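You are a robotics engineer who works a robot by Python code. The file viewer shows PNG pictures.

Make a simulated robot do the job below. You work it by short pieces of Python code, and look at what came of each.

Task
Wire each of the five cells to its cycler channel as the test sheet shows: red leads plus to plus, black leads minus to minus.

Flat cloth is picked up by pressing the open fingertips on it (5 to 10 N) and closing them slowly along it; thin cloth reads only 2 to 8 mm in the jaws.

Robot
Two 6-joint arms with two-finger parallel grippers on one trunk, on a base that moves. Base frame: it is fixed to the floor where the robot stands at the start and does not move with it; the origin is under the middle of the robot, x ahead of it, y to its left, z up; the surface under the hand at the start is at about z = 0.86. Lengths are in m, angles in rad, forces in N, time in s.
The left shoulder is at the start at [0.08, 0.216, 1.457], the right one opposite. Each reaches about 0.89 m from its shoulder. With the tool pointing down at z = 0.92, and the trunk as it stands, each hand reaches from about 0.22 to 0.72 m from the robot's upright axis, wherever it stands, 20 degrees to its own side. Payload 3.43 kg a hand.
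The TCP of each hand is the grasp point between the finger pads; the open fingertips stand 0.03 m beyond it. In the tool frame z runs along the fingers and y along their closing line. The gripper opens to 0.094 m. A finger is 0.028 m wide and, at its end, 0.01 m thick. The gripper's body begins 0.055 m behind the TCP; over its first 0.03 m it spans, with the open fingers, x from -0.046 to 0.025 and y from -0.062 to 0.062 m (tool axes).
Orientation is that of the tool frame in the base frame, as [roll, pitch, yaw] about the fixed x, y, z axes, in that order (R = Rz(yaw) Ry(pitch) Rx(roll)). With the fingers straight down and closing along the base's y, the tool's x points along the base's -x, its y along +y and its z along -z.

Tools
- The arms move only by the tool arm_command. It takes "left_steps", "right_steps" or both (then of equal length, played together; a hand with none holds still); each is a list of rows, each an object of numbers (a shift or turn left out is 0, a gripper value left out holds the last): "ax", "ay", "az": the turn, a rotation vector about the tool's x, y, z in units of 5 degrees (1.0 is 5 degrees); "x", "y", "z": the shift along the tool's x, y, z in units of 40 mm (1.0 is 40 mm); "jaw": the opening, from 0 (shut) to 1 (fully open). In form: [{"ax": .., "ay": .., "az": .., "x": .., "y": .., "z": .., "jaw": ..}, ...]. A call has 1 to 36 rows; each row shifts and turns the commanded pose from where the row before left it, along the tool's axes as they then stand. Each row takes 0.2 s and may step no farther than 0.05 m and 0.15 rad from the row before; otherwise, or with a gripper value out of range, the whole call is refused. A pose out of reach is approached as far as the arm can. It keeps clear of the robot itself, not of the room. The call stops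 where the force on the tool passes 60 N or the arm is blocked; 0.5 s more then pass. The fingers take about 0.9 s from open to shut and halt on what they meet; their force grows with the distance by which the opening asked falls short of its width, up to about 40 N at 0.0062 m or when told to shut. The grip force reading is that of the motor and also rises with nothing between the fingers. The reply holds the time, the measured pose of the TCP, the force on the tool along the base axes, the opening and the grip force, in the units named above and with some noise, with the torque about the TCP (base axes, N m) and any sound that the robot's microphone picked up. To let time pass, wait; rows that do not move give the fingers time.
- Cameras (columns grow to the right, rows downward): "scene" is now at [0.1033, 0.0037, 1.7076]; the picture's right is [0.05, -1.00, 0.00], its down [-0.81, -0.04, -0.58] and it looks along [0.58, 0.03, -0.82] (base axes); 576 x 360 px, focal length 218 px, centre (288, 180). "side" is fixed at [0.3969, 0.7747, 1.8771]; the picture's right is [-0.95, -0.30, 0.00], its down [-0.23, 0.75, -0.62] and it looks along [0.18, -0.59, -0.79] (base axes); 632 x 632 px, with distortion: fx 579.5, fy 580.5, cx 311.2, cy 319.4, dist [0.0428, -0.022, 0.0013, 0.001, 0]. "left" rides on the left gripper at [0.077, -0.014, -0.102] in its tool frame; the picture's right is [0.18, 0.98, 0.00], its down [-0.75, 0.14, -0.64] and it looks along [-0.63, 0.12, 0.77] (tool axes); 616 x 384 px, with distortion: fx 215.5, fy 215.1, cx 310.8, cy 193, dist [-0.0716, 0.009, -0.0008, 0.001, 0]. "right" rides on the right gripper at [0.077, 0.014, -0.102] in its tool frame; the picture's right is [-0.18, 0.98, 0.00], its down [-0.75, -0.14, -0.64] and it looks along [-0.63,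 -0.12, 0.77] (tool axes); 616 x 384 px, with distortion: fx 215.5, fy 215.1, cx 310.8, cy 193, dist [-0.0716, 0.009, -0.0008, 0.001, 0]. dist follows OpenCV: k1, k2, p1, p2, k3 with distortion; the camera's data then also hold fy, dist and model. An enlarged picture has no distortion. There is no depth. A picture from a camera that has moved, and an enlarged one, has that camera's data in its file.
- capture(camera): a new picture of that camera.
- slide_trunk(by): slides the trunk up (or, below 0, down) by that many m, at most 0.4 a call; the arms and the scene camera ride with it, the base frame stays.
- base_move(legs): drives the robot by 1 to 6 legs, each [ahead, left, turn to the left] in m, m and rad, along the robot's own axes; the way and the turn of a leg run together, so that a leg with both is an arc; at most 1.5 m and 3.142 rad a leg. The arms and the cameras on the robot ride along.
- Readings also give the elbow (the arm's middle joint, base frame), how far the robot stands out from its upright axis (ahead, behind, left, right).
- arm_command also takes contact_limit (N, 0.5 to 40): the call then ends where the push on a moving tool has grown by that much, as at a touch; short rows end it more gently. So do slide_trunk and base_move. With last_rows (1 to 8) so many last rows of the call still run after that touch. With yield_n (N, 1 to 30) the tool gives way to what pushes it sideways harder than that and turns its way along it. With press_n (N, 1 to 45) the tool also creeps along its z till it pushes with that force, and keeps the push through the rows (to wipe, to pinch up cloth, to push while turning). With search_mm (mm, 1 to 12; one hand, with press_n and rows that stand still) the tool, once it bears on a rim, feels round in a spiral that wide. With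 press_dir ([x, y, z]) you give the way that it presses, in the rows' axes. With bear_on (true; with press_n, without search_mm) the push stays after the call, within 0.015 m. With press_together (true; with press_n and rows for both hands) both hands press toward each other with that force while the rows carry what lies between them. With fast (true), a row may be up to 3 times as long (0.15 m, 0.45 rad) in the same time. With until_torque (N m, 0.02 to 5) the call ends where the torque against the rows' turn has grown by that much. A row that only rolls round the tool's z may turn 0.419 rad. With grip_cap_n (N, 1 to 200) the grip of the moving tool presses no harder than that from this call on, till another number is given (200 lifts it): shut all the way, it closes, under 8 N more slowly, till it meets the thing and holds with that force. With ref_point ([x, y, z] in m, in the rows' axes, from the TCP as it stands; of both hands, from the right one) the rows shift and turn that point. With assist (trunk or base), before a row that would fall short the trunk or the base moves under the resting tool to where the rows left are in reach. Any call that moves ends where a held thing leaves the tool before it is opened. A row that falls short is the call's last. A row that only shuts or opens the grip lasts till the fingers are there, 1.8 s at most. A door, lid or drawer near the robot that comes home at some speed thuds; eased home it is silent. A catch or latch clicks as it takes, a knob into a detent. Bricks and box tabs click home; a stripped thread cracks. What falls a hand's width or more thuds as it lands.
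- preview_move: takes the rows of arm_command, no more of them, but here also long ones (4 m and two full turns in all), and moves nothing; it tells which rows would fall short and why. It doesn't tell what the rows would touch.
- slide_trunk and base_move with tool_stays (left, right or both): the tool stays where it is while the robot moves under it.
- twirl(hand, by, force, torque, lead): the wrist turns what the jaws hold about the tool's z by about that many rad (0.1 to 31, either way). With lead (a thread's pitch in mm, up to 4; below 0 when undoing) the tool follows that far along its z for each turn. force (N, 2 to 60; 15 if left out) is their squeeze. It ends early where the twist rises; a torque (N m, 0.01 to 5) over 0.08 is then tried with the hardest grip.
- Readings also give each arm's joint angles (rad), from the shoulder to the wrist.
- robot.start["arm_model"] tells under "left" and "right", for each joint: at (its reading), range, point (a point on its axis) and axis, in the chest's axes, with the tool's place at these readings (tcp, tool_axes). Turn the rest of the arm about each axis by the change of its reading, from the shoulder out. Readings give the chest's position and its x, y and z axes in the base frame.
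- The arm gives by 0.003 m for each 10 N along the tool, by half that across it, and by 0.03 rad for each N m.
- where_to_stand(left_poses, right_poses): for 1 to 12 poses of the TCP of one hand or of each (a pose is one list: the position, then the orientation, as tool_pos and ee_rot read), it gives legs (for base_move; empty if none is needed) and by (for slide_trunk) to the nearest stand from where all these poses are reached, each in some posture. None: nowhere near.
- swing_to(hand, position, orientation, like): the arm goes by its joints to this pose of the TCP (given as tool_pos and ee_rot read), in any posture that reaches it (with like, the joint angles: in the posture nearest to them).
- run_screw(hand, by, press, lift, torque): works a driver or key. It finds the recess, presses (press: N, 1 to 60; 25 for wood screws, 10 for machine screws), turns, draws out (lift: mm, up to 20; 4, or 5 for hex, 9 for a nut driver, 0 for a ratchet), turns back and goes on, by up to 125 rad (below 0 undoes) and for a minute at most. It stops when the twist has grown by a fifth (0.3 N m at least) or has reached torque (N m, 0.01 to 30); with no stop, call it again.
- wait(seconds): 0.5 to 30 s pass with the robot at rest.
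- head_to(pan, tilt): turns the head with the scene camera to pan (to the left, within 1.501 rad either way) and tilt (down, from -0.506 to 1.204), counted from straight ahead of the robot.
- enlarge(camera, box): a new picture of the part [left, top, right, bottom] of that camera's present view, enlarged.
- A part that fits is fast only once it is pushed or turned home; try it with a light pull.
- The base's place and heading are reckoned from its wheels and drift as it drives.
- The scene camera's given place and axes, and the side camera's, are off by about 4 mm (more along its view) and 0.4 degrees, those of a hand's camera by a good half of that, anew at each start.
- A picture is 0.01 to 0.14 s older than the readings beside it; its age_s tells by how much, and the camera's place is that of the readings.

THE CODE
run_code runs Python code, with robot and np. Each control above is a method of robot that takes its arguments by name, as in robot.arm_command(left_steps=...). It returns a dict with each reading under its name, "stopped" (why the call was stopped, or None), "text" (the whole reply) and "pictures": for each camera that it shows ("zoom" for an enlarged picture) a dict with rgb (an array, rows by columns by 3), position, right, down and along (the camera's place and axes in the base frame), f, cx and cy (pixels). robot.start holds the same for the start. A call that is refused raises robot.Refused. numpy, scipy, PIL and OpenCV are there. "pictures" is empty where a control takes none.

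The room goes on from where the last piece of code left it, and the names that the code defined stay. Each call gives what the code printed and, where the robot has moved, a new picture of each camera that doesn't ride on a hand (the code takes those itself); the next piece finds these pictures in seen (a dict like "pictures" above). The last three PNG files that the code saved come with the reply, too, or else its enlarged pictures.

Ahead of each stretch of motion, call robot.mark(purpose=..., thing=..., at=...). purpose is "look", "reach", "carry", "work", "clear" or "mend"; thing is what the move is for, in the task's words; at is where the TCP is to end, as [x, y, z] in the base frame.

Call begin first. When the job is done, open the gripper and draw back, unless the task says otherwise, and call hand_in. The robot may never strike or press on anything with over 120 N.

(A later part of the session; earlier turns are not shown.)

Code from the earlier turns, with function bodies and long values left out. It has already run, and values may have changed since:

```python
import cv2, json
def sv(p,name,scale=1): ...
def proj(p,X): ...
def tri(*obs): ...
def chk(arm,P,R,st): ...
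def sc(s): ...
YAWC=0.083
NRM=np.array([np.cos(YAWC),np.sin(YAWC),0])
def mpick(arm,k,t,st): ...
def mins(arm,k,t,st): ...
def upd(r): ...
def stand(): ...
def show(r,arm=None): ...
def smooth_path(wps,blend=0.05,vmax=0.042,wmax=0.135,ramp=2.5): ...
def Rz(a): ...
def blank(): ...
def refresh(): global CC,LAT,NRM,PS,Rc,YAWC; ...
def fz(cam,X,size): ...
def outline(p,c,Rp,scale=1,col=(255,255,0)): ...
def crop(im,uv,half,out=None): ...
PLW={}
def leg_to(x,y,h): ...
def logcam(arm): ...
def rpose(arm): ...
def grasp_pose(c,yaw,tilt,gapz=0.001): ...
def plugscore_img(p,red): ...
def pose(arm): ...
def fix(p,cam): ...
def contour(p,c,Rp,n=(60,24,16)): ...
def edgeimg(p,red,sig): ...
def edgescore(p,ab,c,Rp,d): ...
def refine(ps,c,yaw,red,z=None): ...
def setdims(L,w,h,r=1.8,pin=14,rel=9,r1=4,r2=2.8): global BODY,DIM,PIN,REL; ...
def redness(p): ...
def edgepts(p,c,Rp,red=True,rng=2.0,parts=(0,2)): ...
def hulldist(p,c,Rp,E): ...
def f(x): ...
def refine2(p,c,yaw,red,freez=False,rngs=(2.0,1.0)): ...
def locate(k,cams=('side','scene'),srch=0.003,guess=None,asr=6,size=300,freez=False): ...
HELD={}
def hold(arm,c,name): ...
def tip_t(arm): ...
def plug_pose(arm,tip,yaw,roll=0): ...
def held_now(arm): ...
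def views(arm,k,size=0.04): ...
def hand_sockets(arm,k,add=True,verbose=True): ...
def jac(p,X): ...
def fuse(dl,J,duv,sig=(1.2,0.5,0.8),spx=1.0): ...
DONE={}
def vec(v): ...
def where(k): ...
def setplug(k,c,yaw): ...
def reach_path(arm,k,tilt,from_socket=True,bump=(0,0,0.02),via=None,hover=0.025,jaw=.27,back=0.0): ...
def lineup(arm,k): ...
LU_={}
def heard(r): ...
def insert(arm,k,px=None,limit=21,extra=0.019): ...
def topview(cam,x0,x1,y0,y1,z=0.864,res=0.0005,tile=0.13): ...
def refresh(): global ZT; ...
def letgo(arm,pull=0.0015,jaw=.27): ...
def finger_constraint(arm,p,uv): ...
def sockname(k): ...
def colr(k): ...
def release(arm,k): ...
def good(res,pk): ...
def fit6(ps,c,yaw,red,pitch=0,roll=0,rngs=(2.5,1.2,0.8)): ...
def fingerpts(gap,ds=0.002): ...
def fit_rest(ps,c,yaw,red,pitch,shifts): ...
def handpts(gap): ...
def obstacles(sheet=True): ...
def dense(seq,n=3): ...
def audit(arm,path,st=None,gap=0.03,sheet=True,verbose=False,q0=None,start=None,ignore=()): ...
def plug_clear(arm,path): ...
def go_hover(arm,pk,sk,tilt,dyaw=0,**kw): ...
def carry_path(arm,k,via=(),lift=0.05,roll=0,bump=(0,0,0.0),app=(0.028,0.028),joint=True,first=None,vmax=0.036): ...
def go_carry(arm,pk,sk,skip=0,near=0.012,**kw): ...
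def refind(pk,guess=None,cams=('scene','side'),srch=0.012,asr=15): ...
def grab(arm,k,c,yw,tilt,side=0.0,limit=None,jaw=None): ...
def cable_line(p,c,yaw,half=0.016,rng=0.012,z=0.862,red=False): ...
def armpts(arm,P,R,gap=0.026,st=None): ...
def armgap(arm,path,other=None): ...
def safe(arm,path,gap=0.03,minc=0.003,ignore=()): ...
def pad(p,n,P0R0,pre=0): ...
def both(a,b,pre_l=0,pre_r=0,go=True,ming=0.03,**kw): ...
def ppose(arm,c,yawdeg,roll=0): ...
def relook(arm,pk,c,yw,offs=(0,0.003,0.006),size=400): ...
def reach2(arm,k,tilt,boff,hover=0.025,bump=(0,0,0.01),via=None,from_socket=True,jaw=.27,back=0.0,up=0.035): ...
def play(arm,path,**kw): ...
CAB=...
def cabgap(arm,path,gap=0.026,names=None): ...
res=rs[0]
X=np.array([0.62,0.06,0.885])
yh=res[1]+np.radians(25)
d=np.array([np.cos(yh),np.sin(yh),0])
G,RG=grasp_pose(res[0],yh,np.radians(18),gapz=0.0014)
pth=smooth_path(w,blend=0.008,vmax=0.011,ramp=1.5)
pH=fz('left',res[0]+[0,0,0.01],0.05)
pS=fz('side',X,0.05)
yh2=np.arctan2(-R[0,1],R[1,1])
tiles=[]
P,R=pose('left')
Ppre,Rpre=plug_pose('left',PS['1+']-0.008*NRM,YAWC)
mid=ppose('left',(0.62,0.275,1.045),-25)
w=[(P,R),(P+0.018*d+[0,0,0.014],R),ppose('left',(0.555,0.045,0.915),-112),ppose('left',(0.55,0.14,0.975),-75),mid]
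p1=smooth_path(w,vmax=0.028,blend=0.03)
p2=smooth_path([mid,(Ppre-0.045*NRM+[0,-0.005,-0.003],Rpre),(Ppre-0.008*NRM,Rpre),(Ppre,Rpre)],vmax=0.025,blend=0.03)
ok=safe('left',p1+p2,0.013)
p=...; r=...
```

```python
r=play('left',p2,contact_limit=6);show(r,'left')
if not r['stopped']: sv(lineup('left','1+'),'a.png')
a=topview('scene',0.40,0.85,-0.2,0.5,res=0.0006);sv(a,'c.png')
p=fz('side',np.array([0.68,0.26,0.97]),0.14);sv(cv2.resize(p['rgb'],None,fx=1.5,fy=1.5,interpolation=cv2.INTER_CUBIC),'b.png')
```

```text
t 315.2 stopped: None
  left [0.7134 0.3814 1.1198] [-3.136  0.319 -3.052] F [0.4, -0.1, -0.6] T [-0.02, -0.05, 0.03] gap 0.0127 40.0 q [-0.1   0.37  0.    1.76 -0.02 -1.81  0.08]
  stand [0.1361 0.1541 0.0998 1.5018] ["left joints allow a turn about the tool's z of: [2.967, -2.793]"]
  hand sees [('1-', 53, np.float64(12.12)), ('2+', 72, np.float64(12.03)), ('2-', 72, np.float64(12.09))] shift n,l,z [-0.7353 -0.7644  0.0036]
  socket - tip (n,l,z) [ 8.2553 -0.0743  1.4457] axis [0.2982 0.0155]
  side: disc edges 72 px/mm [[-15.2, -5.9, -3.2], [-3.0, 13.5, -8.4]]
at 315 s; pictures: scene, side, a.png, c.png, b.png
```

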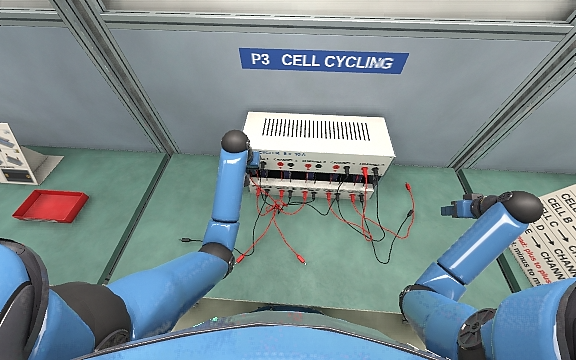

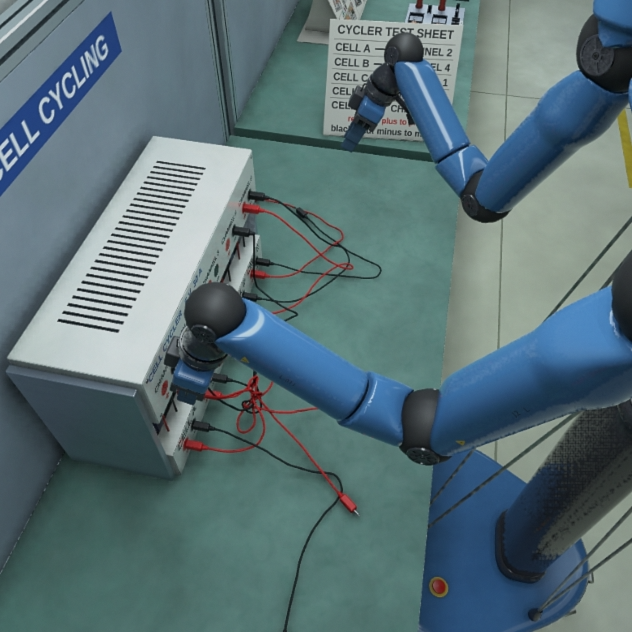

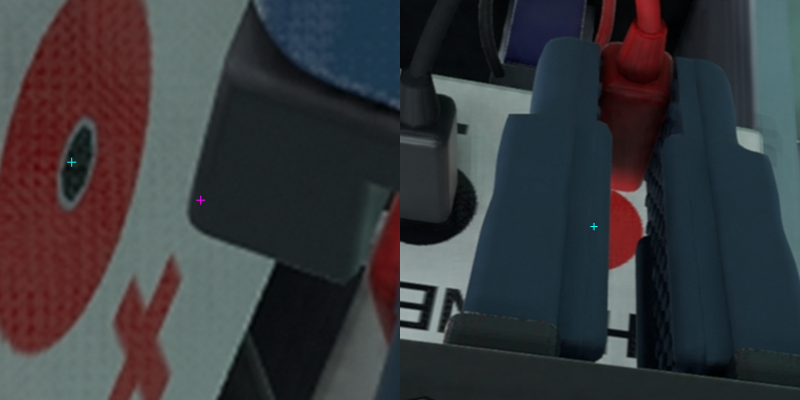

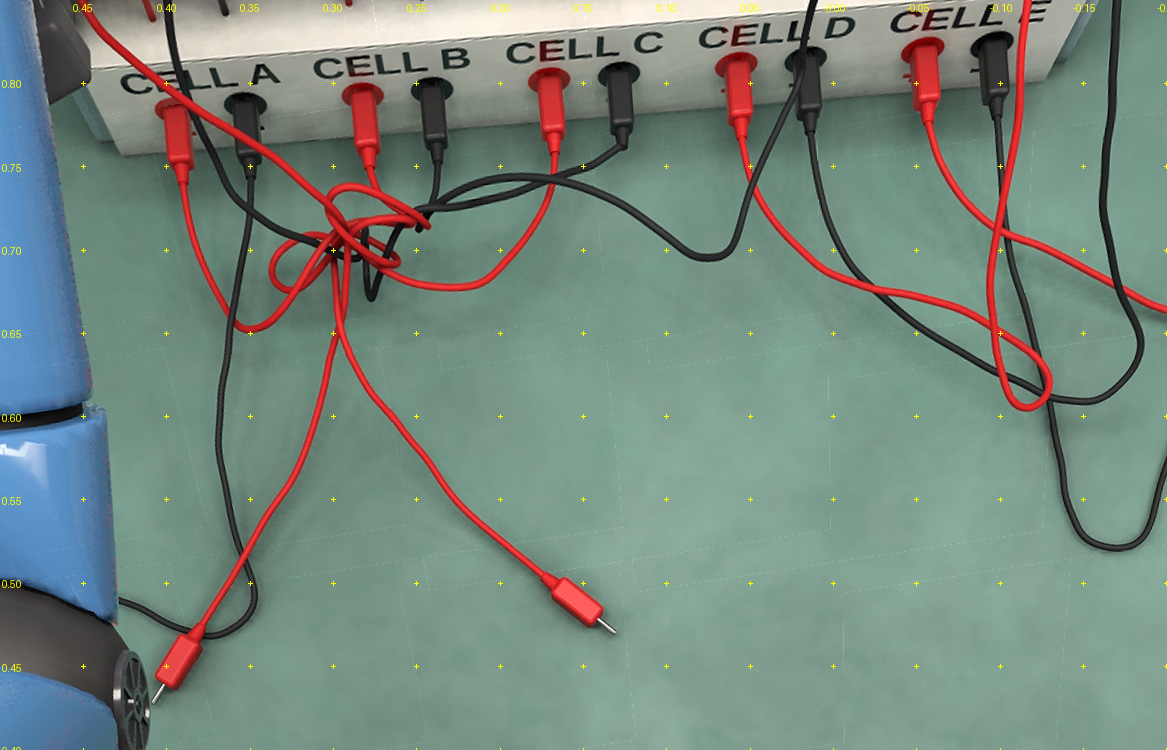

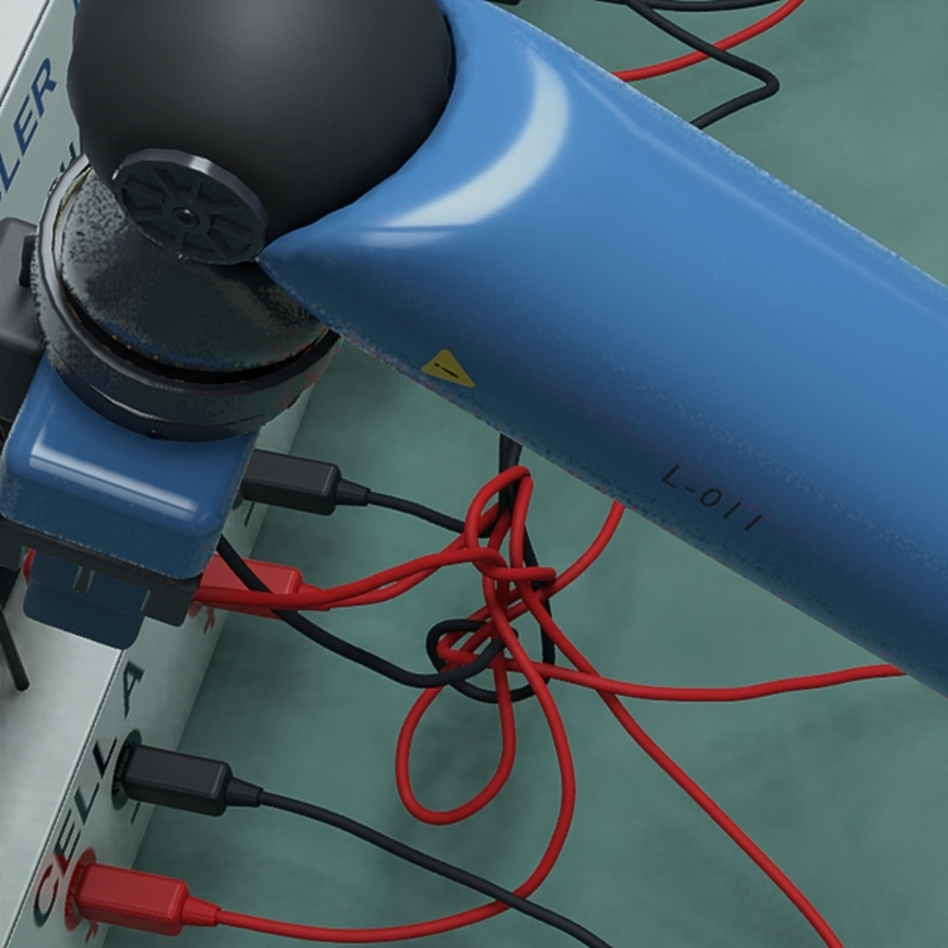

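```python
LU_['left']['dl']=LU_['left']['dl']-[0,0,0.3]
ok=insert('left','1+',px=None)
if ok: DONE['1+']='R1b'
ims=[]
o,im=refind('R2b',(0.488,0.155,-128),('scene',));ims.append(im)
o,im=refind('R3b',(0.452,0.392,148),('side',));ims.append(im)
o,im=refind('K1a',None,('side','scene'));ims.append(im)
sv(np.hstack(ims),'a.png')
PL={k:(where(k)[0][0],where(k)[0][1],np.degrees(where(k)[1])) for k in PLW};st=stand();T=(10,15,20,25,30,35)
for arm in('left','right'):
    for k in('R2b','R3b','K1a'): print(arm,k,[round(float(mpick(arm,k,t,st)),2) for t in T])
```

```text
insert 1+ aim [ 8.2553 -0.0743  1.1457] moved [22.5426  0.6622  2.7334] depth 14.3 F [-7.1415 -0.2214  0.6   ] ['heard: snap'] stopped in row 13 (l of 14
  R2b scene [0.4936 0.1625 0.8665] -130.8 fill 0.88 edges 54 res 0.19
  R3b side [0.4567 0.3865 0.8665] 157.5 fill 0.91 edges 35 res 0.29
  K1a side [0.4917 0.6324 0.8665] 103.2 fill 0.97 edges 11 res 0.35
  K1a scene [0.4928 0.6371 0.8665] 96.5 fill 0.97 edges 41 res 0.30
left R2b [0.3, 0.29, 0.27, 0.26, 0.24, 0.23]
left R3b [0.16, 0.09, 0.03, -0.03, -0.07, -0.11]
left K1a [0.42, 0.46, 0.5, 0.54, 0.57, 0.6]
right R2b [0.01, 0.0, -0.0, -0.01, -0.02, -0.04]
right R3b [0.34, 0.29, 0.24, 0.17, 0.09, -9.0]
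right K1a [-9.0, -9.0, -9.0, -9.0, -9.0, -9.0]
at 318 s; pictures: scene, side, a.png
```

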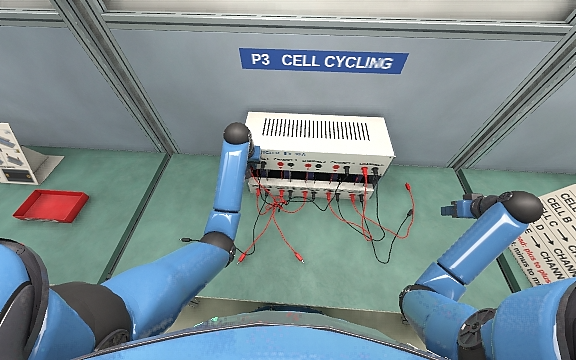

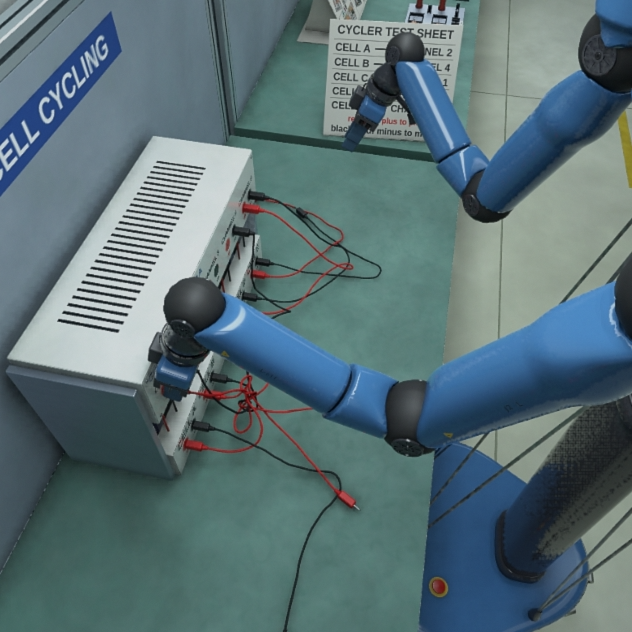

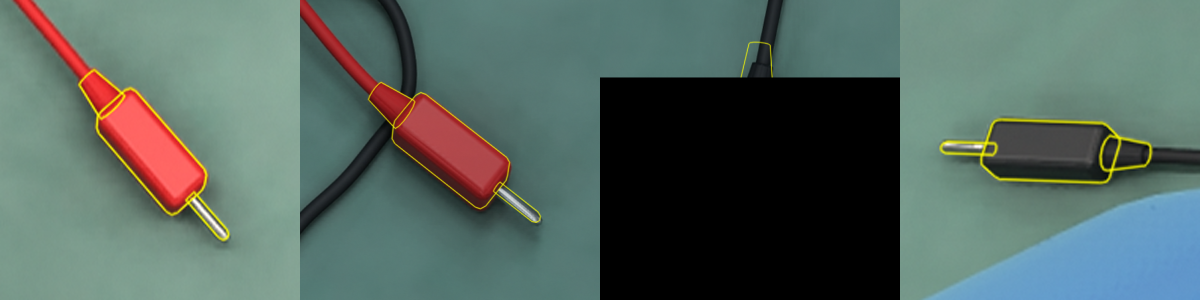

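```python
release('left','1+')
c,yw=where('R3b');st=stand()
for dy in (0,-10,-20,-30):
    row=[]
    for t in (12,15,18,21):
        G,RG=grasp_pose(c,yw+np.radians(dy),np.radians(t));row.append([round(float(sc(chk('left',G+[0,0,h],RG,st))),2) for h in(0,0.025,0.04)])
    print(dy,row)
print([round(float(mins('left','2+',t,st)),2) for t in (12,15,18,21)])
a=topview('side',0.41,0.53,0.32,0.46,z=0.864,res=0.0002,tile=0.14);sv(a,'a.png')
```

```text
light pull: F(n,l,z) [ 1.524 -2.231  1.4  ] moved [-1.1873  0.7573 -0.6632] []
0 [[0.23, 0.19, 0.14], [0.22, 0.14, 0.1], [0.18, 0.1, 0.06], [0.15, 0.07, 0.02]]
-10 [[0.28, 0.2, 0.16], [0.24, 0.16, 0.11], [0.2, 0.12, 0.07], [0.16, 0.08, 0.04]]
-20 [[0.3, 0.22, 0.17], [0.26, 0.18, 0.14], [0.22, 0.14, 0.1], [0.19, 0.11, 0.06]]
-30 [[0.32, 0.24, 0.2], [0.28, 0.21, 0.16], [0.25, 0.17, 0.13], [0.22, 0.14, 0.1]]
[0.12, 0.15, 0.2, 0.24]
at 320 s; pictures: scene, side, a.png
```

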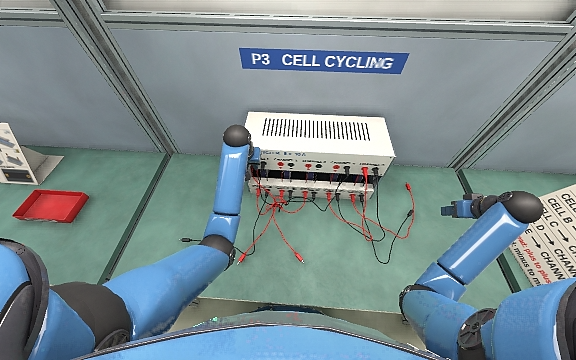

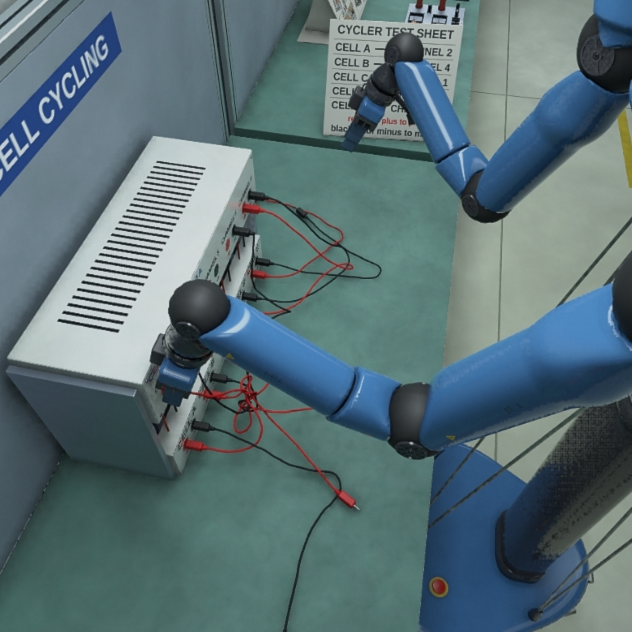

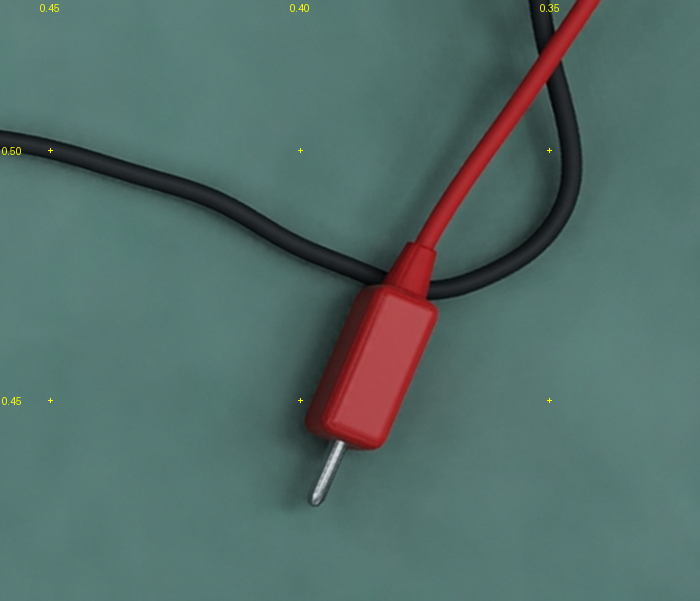

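```python
CAB['R1']=[(0.72,0.383,1.094),(0.70,0.37,1.075),(0.685,0.30,0.99),(0.675,0.265,0.95),(0.67,0.28,0.92)]
CAB['K3']=[(0.724,0.343,1.094),(0.712,0.335,1.06),(0.69,0.32,0.97),(0.675,0.29,0.92)]
CAB['K2']=[(0.75,0.021,1.094),(0.735,0.03,1.02),(0.69,0.065,0.93),(0.70,0.15,0.95),(0.69,0.23,0.93)]
pth,G=reach2('left','R3b',16,(0.004,0,0.012),bump=(-0.02,0,0.0),back=0.005,up=0.033)
print(np.array([np.r_[p[0]+0.03*p[1][:,2],sc(chk('left',p[0],p[1],stand()))] for p in pth])[::2])
ok=safe('left',pth);print(ok,cabgap('left',pth+[(G,pth[-1][1],None)]))
if ok:
    robot.mark(purpose='reach',thing='red lead for channel 2 plus',at=vec(G))
    r=play('left',pth);show(r,'left')
    rs,im=locate('R3b',('left',),size=400,srch=0.006);res=rs[0];print(good(res,'R3b'));sv(im,'a.png')
```

```text
[[0.7392 0.387  1.1004 0.2024]
 [0.713  0.3855 1.1089 0.1147]
 [0.6864 0.3844 1.0831 0.1016]
 [0.6595 0.3836 1.0573 0.0954]
 [0.6326 0.3829 1.0325 0.0915]
 [0.606  0.3826 1.0091 0.0903]
 [0.5797 0.3825 0.9869 0.0907]
 [0.5538 0.3826 0.9662 0.0914]
 [0.5283 0.3832 0.9468 0.0931]
 [0.5033 0.3838 0.929  0.0932]
 [0.4791 0.3851 0.9129 0.0935]
 [0.4609 0.3859 0.8976 0.1067]]
  rows 24 joint margin 0.09 (11, array([-0.12,  0.13,  0.  ,  1.82, -0.07, -1.92,  1.39])) reach 0.174 jump 0.04 {'cycler/fing': (0.007, 0), 'cycler/body': (0.022, 0), 'walls/fing': (0.018, 0), 'plug1-/fing': (0.013, 1), 'plug1+/fing': (0.003, 0)}
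  other arm 0.325 at row 3
True {'K3': (0.026, 2), 'K2': (0.147, 24), 'R4': (0.337, 13), 'K4': (0.381, 13), 'R1': (0.004, 5)}
t 325.1 stopped: None
  left [0.4656 0.3803 0.9185] [ 3.135  0.279 -0.388] F [0.0, -0.2, 0.6] T [-0.05, -0.03, 0.01] gap 0.0256 0.0 q [-0.15 -0.09  0.    1.7  -0.09 -1.88  2.79]
  stand [0.1348 0.1536 0.0998 1.5028] ["left joints allow a turn about the tool's z of: [5.76, -0.175]"]
  R3b left [0.4535 0.3871 0.8665] 157.0 fill 0.85 edges 44 res 0.14
True
at 325 s; pictures: scene, side, a.png
```

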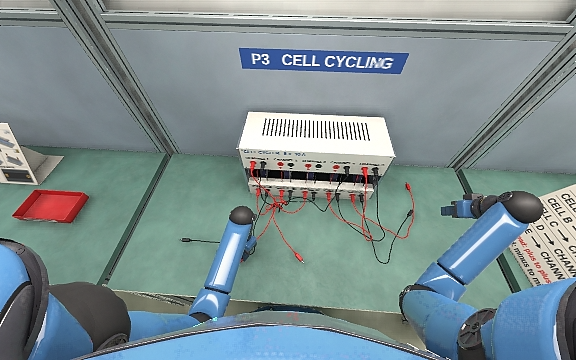

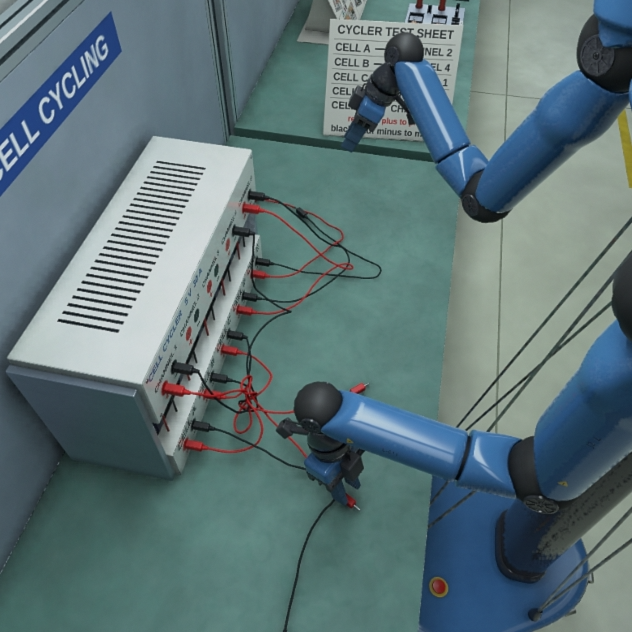

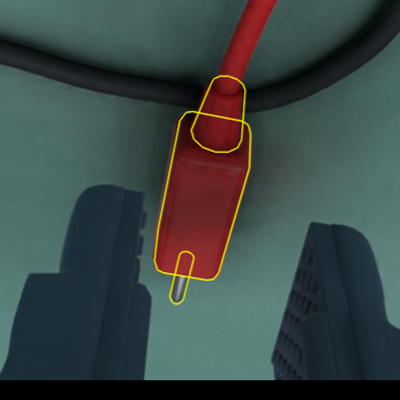

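```python
pS=fz('side',res[0],0.03);pH=fz('left',res[0],0.036)
sv(np.hstack([crop(outline(pS,res[0],Rz(np.degrees(res[1]))),proj(pS,res[0]),250,600),crop(outline(pH,res[0],Rz(np.degrees(res[1]))),proj(pH,res[0]),150,600)]),'a.png')
```

```text
at 325 s; pictures: a.png
```

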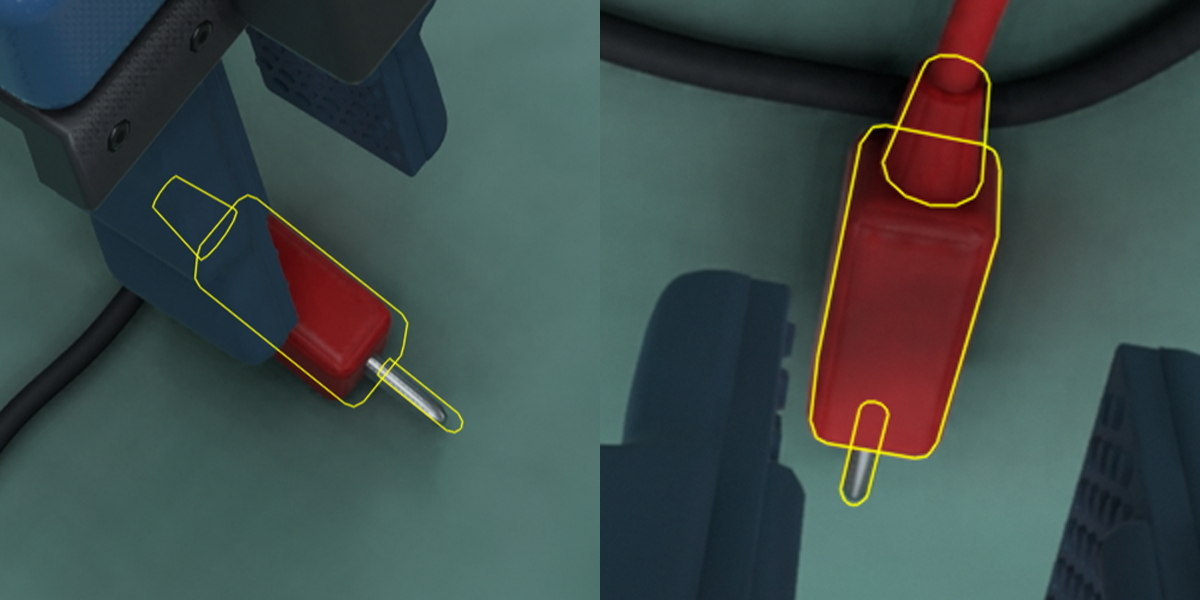

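```python
d=np.array([np.cos(res[1]),np.sin(res[1]),0])
ok=grab('left','R3b',res[0]+0.0005*d,res[1],16)
hold('left',res[0]-0.0008*d+[0,0,0],'R3b')
p=fz('left',res[0],0.05);sv(p['rgb'],'a.png')
if ok:
    kw=dict(first=[0.004,-0.002,0.025],bump=(-0.03,-0.03,0.0),app=(0.045,0.003),vmax=0.032)
    pth,Ppre=carry_path('left','2+',**kw)
    print(np.round(plug_clear('left',pth)*1e3).astype(int));print(safe('left',pth,0.013),cabgap('left',pth,0.013))
    print(np.array([np.r_[p[0]+p[1]@HELD['left']['c'],chk('left',p[0],p[1],stand())[0][[0,1,3,5]]] for p in pth])[::2])
```

```text
grab: None gap 0.0126 40.5 F [-0.4, 0.2, -0.7] err [ 1.4178 -1.2013 -0.8702]
held {'c': array([-0.0038,  0.    ,  0.0289]), 'a': array([-0.9619,  0.    ,  0.2732]), 'tilt': np.float64(0.27676556128331875), 'name': 'R3b'}
held {'c': array([-0.0026,  0.    ,  0.0285]), 'a': array([-0.9619,  0.    ,  0.2732]), 'tilt': np.float64(0.27676556128331875), 'name': 'R3b'}
[244 238 233 227 221 215 207 200 194 188 179 170 163 157 141 124 106  90  76  65  60  58  33  14   8]
  rows 25 joint margin 0.09 (16, array([-0.36,  0.17,  0.  ,  1.84, -0.11, -1.91,  1.09])) reach 0.162 jump 0.05 {'table': (0.003, 0)}
  other arm 0.308 at row 24
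True {'K3': (0.049, 24), 'K2': (0.125, 15), 'R4': (0.274, 24), 'K4': (0.312, 24), 'R1': (0.061, 19)}
[[ 0.4551  0.386   0.8727 -0.1537 -0.0846  1.6386 -1.8116]
 [ 0.4671  0.376   0.8987 -0.1865 -0.0721  1.7119 -1.8756]
 [ 0.4848  0.3598  0.9143 -0.233  -0.0541  1.7504 -1.8827]
 [ 0.5045  0.3442  0.9312 -0.2756 -0.027   1.7802 -1.8906]
 [ 0.5253  0.3299  0.9492 -0.3067  0.0064  1.8048 -1.8978]
 [ 0.5474  0.317   0.9685 -0.3335  0.0457  1.8227 -1.9044]
 [ 0.5705  0.3055  0.9889 -0.3507  0.0901  1.8351 -1.9096]
 [ 0.5945  0.2955  1.0104 -0.361   0.1389  1.8418 -1.9125]
 [ 0.6193  0.2871  1.0329 -0.3661  0.1919  1.842  -1.9128]
 [ 0.6448  0.2803  1.0564 -0.3622  0.2485  1.8363 -1.9102]
 [ 0.671   0.2755  1.0805 -0.3564  0.3077  1.8236 -1.9026]
 [ 0.7082  0.2741  1.0955 -0.3344  0.3937  1.7355 -1.8645]
 [ 0.7332  0.2761  1.0941 -0.3183  0.4524  1.6355 -1.822 ]]
at 327 s; pictures: scene, side, a.png
```

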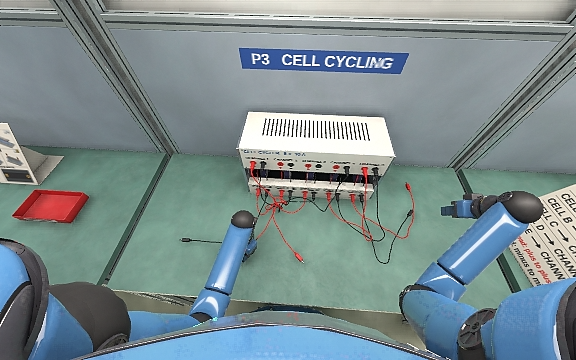

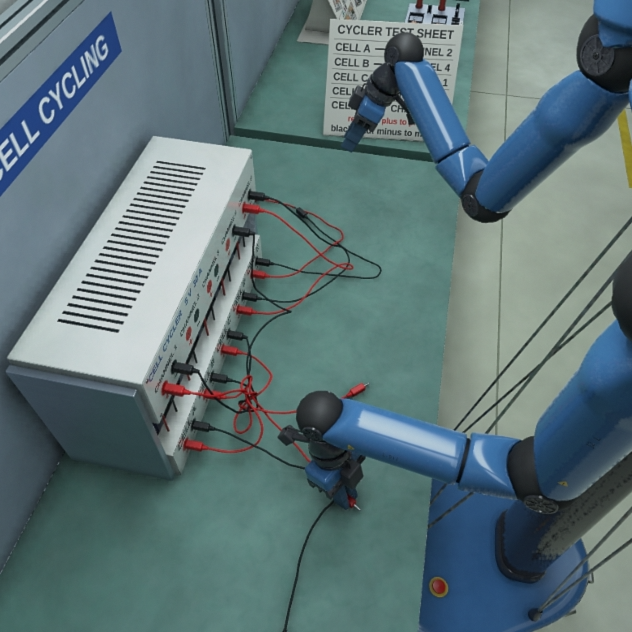

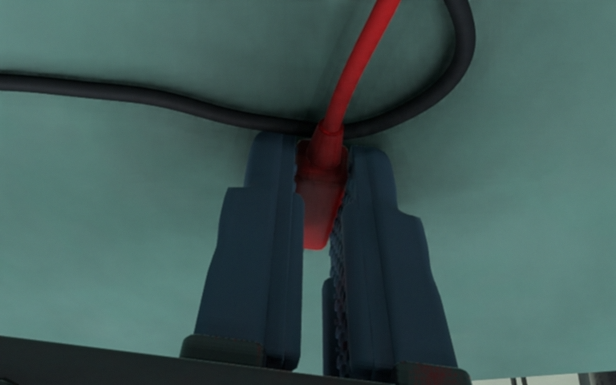

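```python
im=go_carry('left','R3b','2+',**kw)
if im is not None: sv(im,'a.png')
a=topview('scene',0.40,0.85,-0.2,0.5,res=0.0006);sv(a,'c.png')
```

```text
plug clearance (mm) [244 238 233 227 221 215 207 200 194 188 179 170 163 157 141 124 106  90  76  65  60  58  33  14   8]
  rows 25 joint margin 0.09 (16, array([-0.36,  0.17,  0.  ,  1.84, -0.11, -1.91,  1.09])) reach 0.162 jump 0.05 {'table': (0.003, 0)}
  other arm 0.308 at row 24
t 332.5 stopped: None
  left [0.7236 0.2764 1.1226] [-3.137  0.275 -3.057] F [0.2, 0.5, 0.5] T [-0.02, 0.0, 0.01] gap 0.0126 39.5 q [-0.32  0.45  0.    1.64 -0.08 -1.83  0.27]
  stand [0.1346 0.1537 0.0998 1.5028] ["left joints allow a turn about the tool's z of: [3.142, -2.618]"]
  hand sees [('1+', 49, np.float64(12.05)), ('1-', 49, np.float64(12.13)), ('2-', 72, np.float64(12.09)), ('3+', 72, np.float64(12.06)), ('3-', 72, np.float64(12.05))] shift n,l,z [-0.4942 -0.0274  0.133 ]
  socket - tip (n,l,z) [ 7.6452 -1.0771 -0.4008] axis [ 0.1124 -0.116 ]
  side: disc edges 72 px/mm [[-14.2, -5.2, -2.5], [-2.6, 11.7, -9.0]]
at 333 s; pictures: scene, side, a.png, c.png
```

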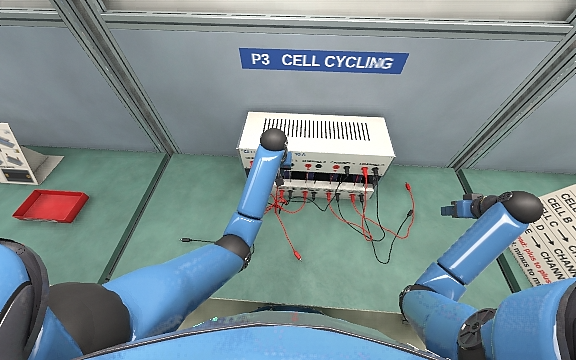

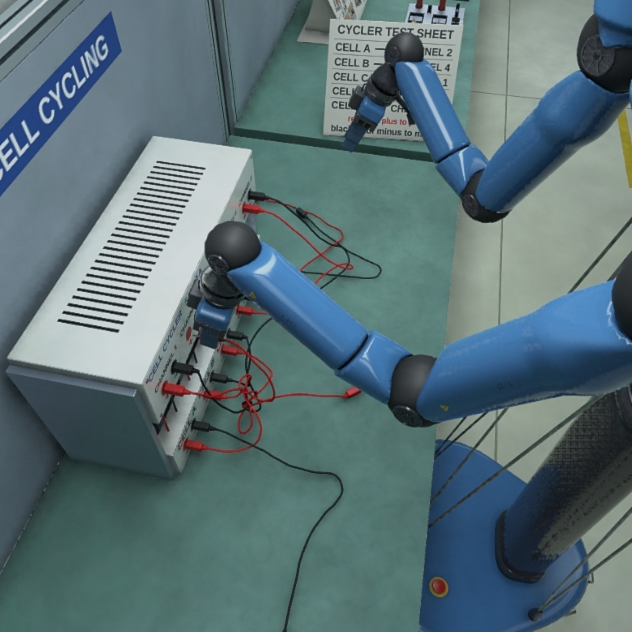

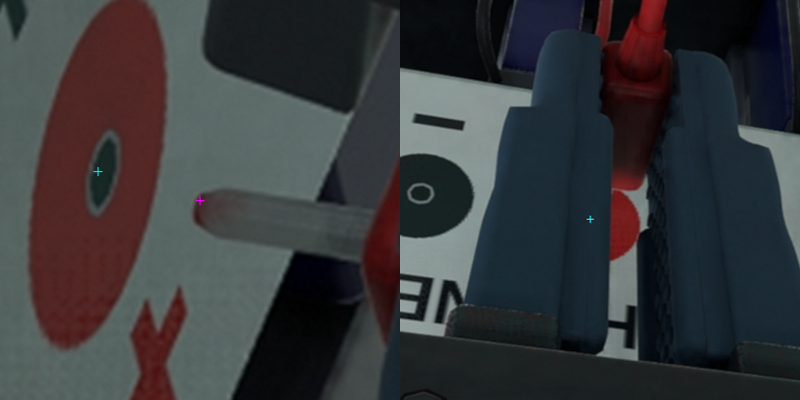

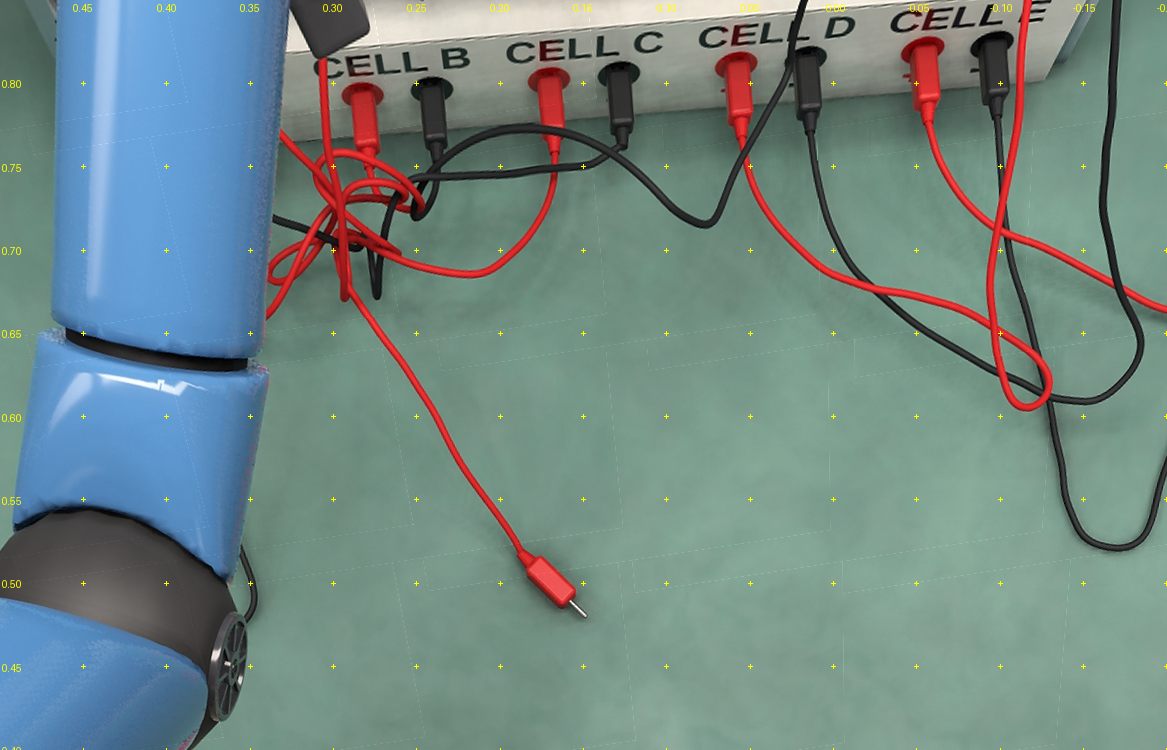

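```python
ok=insert('left','2+',px=(-6,11))
if ok: DONE['2+']='R3b'
o,im=refind('R2b',(0.505,0.172,-137),('scene',));sv(im,'a.png')
a=topview('scene',0.40,0.85,-0.2,0.5,res=0.0006);sv(a,'c.png')
PL={k:(where(k)[0][0],where(k)[0][1],np.degrees(where(k)[1])) for k in PLW};st=stand()
print([round(float(mpick('left','R2b',t,st)),2) for t in T])
```

```text
insert 2+ aim [ 7.2794 -1.51    0.2748] moved [20.8471 -1.9271  0.9579] depth 13.6 F [-7.3675  0.7     0.4   ] ['heard: snap'] stopped in row 14 (l of 14
  R2b scene [0.4999 0.1697 0.8665] -134.2 fill 0.90 edges 57 res 0.24
[0.29, 0.27, 0.25, 0.24, 0.22, 0.2]
at 336 s; pictures: scene, side, a.png, c.png
```

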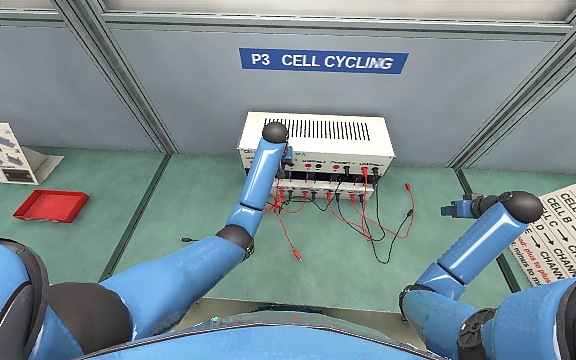

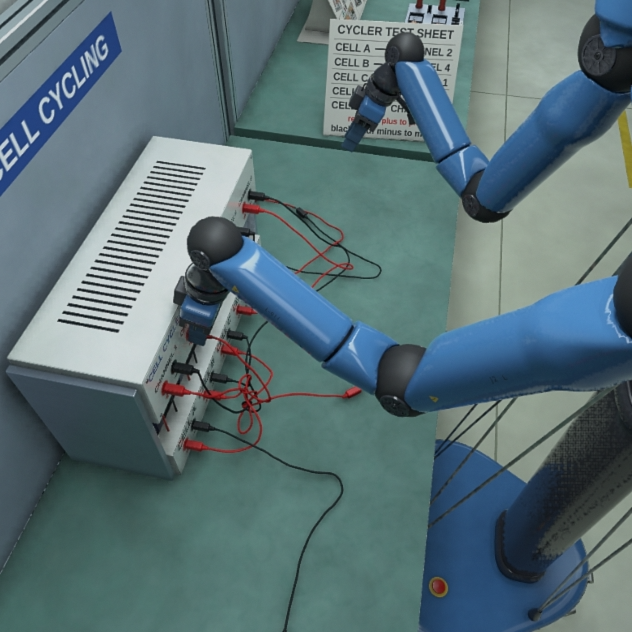

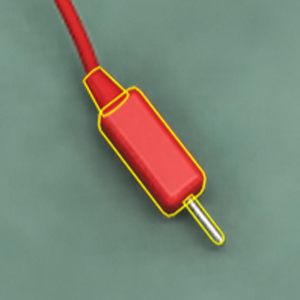

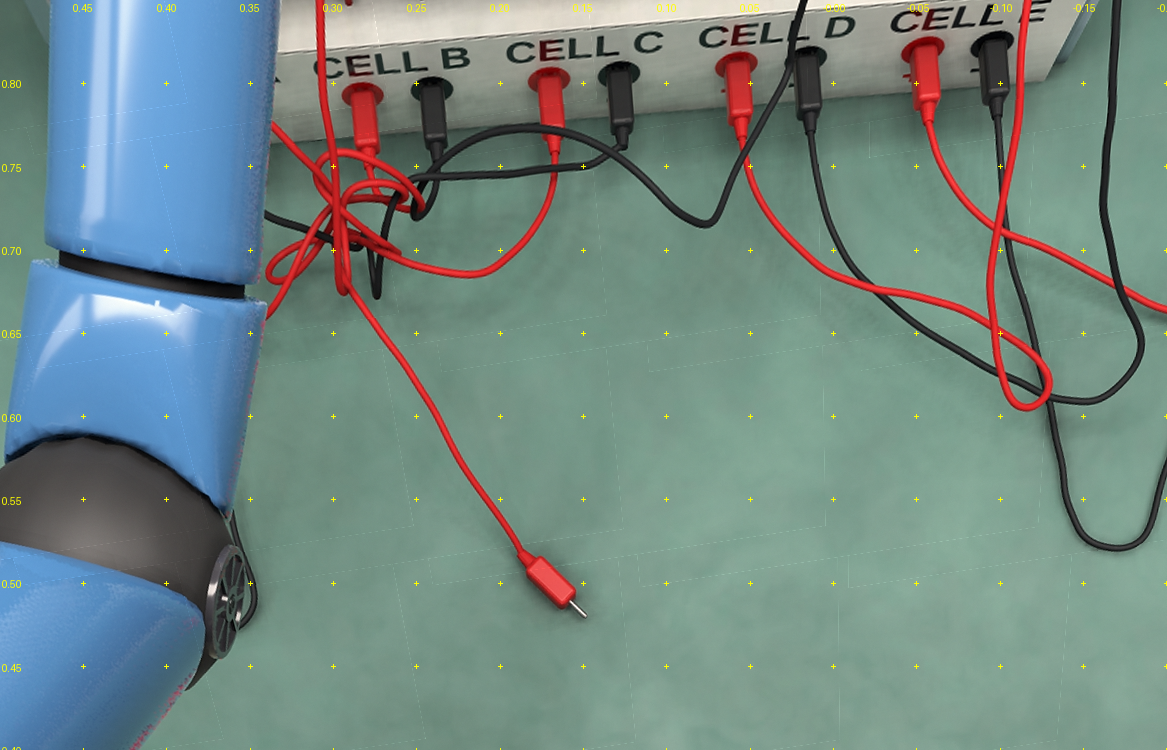

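```python
X=np.array([0.67,0.26,0.97])
pS=fz('side',X,0.13);pC=fz('scene',X,0.13)
sv(cv2.resize(pS['rgb'],None,fx=1.5,fy=1.5,interpolation=cv2.INTER_CUBIC),'a.png');sv(cv2.resize(pC['rgb'],None,fx=2,fy=2,interpolation=cv2.INTER_CUBIC),'b.png')
```

```text
at 336 s; pictures: a.png, b.png
```

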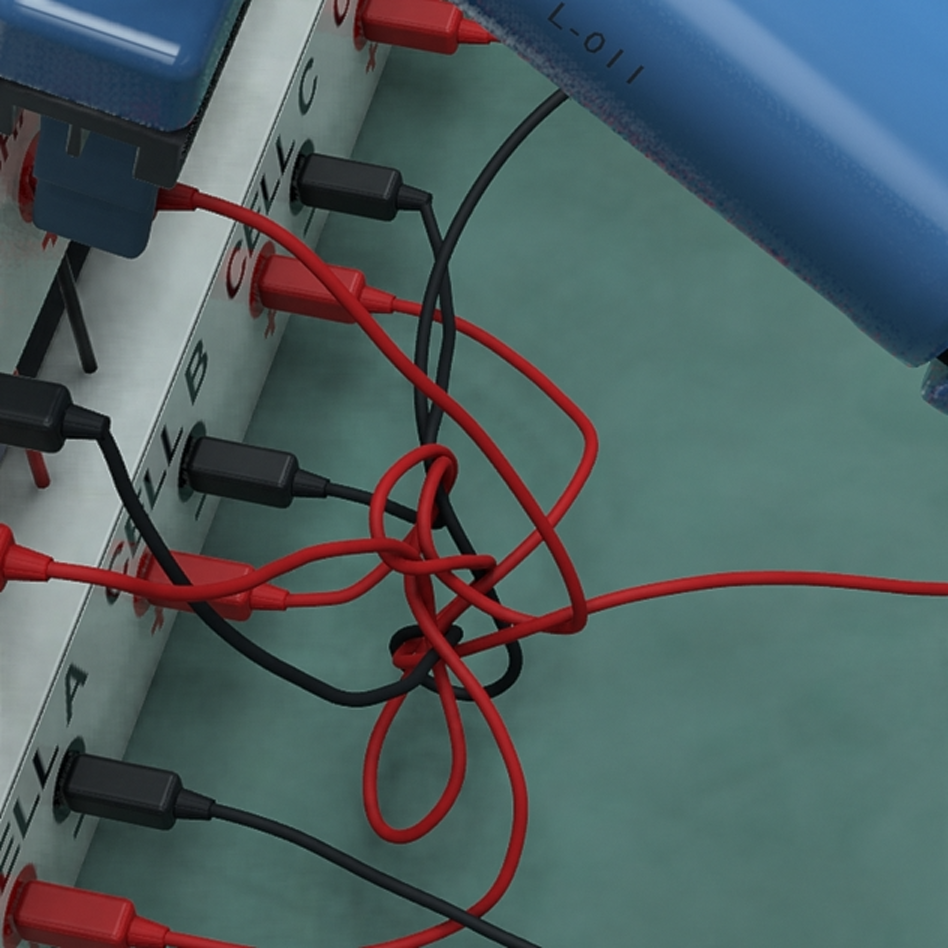

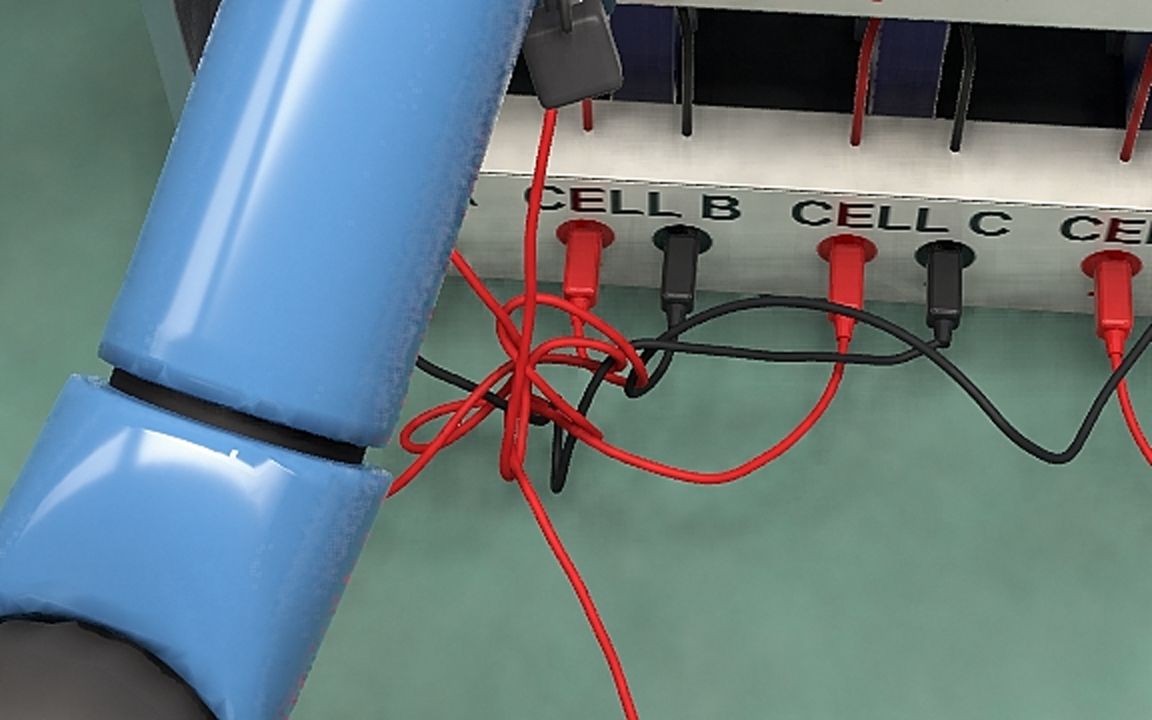

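```python
def t2(a,b,sa=1.5,sb=2): return tri((pS,(a[0]+.5)/sa-.5,(a[1]+.5)/sa-.5),(pC,(b[0]+.5)/sb-.5,(b[1]+.5)/sb-.5))
for n,a,b in (('R3 loop',(578,628),(510,477)),('R3 mid',(480,440),(528,290)),('R2 node',(410,655),(520,405)),('R1 exit',(385,547),(515,345)),('top',(440,452),(640,375)),('K3 loop',(510,680),(557,488))): print(n,*t2(a,b))
CAB['R3']=[(0.73,0.276,1.094),(0.70,0.28,1.07),tuple(t2((480,440),(528,290))[0]),tuple(t2((578,628),(510,477))[0]),(0.68,0.27,0.95)]
release('left','2+')
pth,G=reach2('left','R2b',20,(-0.004,-0.004,0.012),bump=(-0.07,-0.03,0.01),back=0.005,up=0.033)
print(np.array([np.r_[p[0]+0.03*p[1][:,2],sc(chk('left',p[0],p[1],stand()))] for p in pth])[::2])
ok=safe('left',pth);print(ok,cabgap('left',pth+[(G,pth[-1][1],None)]));blank()
```

```text
R3 loop [0.6347 0.2821 0.9441] [0.0006 0.0006]
R3 mid [0.661  0.2784 1.0267] [0.0045 0.0045]
R2 node [0.6835 0.2881 0.9118] [0.0012 0.0012]
R1 exit [0.6841 0.2864 0.963 ] [0.0043 0.0043]
top [0.6884 0.2408 0.9426] [0.0029 0.0029]
K3 loop [0.663  0.2717 0.8828] [0.0005 0.0005]
  light pull: F(n,l,z) [ 1.8937 -0.1541  0.1   ] moved [-0.3158  1.1207 -1.7065] []
[[0.7478 0.277  1.1001 0.1919]
 [0.7158 0.2627 1.1121 0.0956]
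 [0.6735 0.2365 1.0879 0.0741]
 [0.6363 0.2145 1.064  0.0749]
 [0.6019 0.1955 1.0394 0.0887]
 [0.5723 0.1806 1.0152 0.1134]
 [0.5471 0.1696 0.991  0.1478]
 [0.5267 0.1629 0.9669 0.1825]
 [0.5114 0.1606 0.943  0.2178]
 [0.5018 0.1631 0.9194 0.2506]
 [0.4986 0.1683 0.8983 0.2807]]
  rows 22 joint margin 0.07 (5, array([-0.42,  0.33,  0.  ,  1.8 , -0.01, -1.93, -0.13])) reach 0.129 jump 0.05 {'cycler/fing': (0.007, 0), 'cycler/body': (0.02, 0), 'walls/fing': (0.018, 0), 'plug2+/fing': (0.004, 1)}
  other arm 0.267 at row 12
True {'K3': (0.061, 2), 'K2': (0.08, 22), 'R4': (0.205, 22), 'K4': (0.264, 16), 'R1': (0.059, 22), 'R3': (0.02, 3)}
at 337 s; pictures: scene, side, a.png
```

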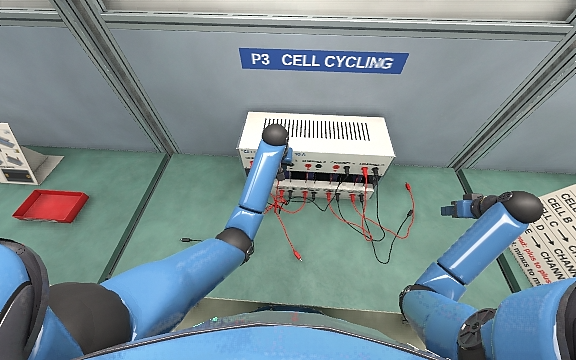

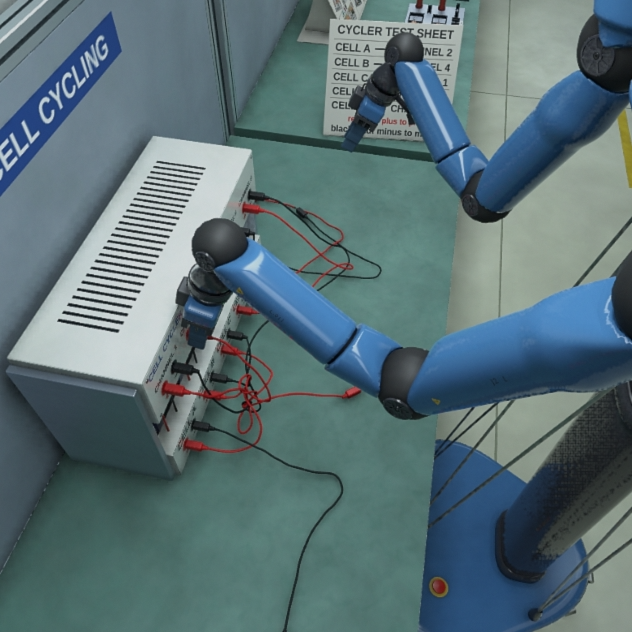

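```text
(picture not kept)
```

```python
robot.mark(purpose='reach',thing='red lead for channel 4 plus',at=vec(G))
r=play('left',pth);show(r,'left')
rs,im=locate('R2b',('left',),size=400,srch=0.006);res=rs[0];print(good(res,'R2b'));sv(im,'a.png')
p=fz('side',np.array([0.72,0.15,1.0]),0.2);sv(cv2.resize(p['rgb'],None,fx=1.6,fy=1.6,interpolation=cv2.INTER_CUBIC),'b.png')
```

```text
t 342.2 stopped: None
  left [0.5069 0.1778 0.9193] [-3.14   0.353  0.806] F [0.4, -0.1, 0.2] T [0.0, 0.0, -0.01] gap 0.0256 0.0 q [-0.49  0.1   0.    1.48  0.33 -1.71 -1.92]
  stand [0.1357 0.1544 0.0998 1.5027] ["left joints allow a turn about the tool's z of: [1.047, -4.887]"]
  R2b left [0.4985 0.1695 0.8665] -134.1 fill 0.85 edges 51 res 0.14
True
at 342 s; pictures: scene, side, a.png, b.png
```

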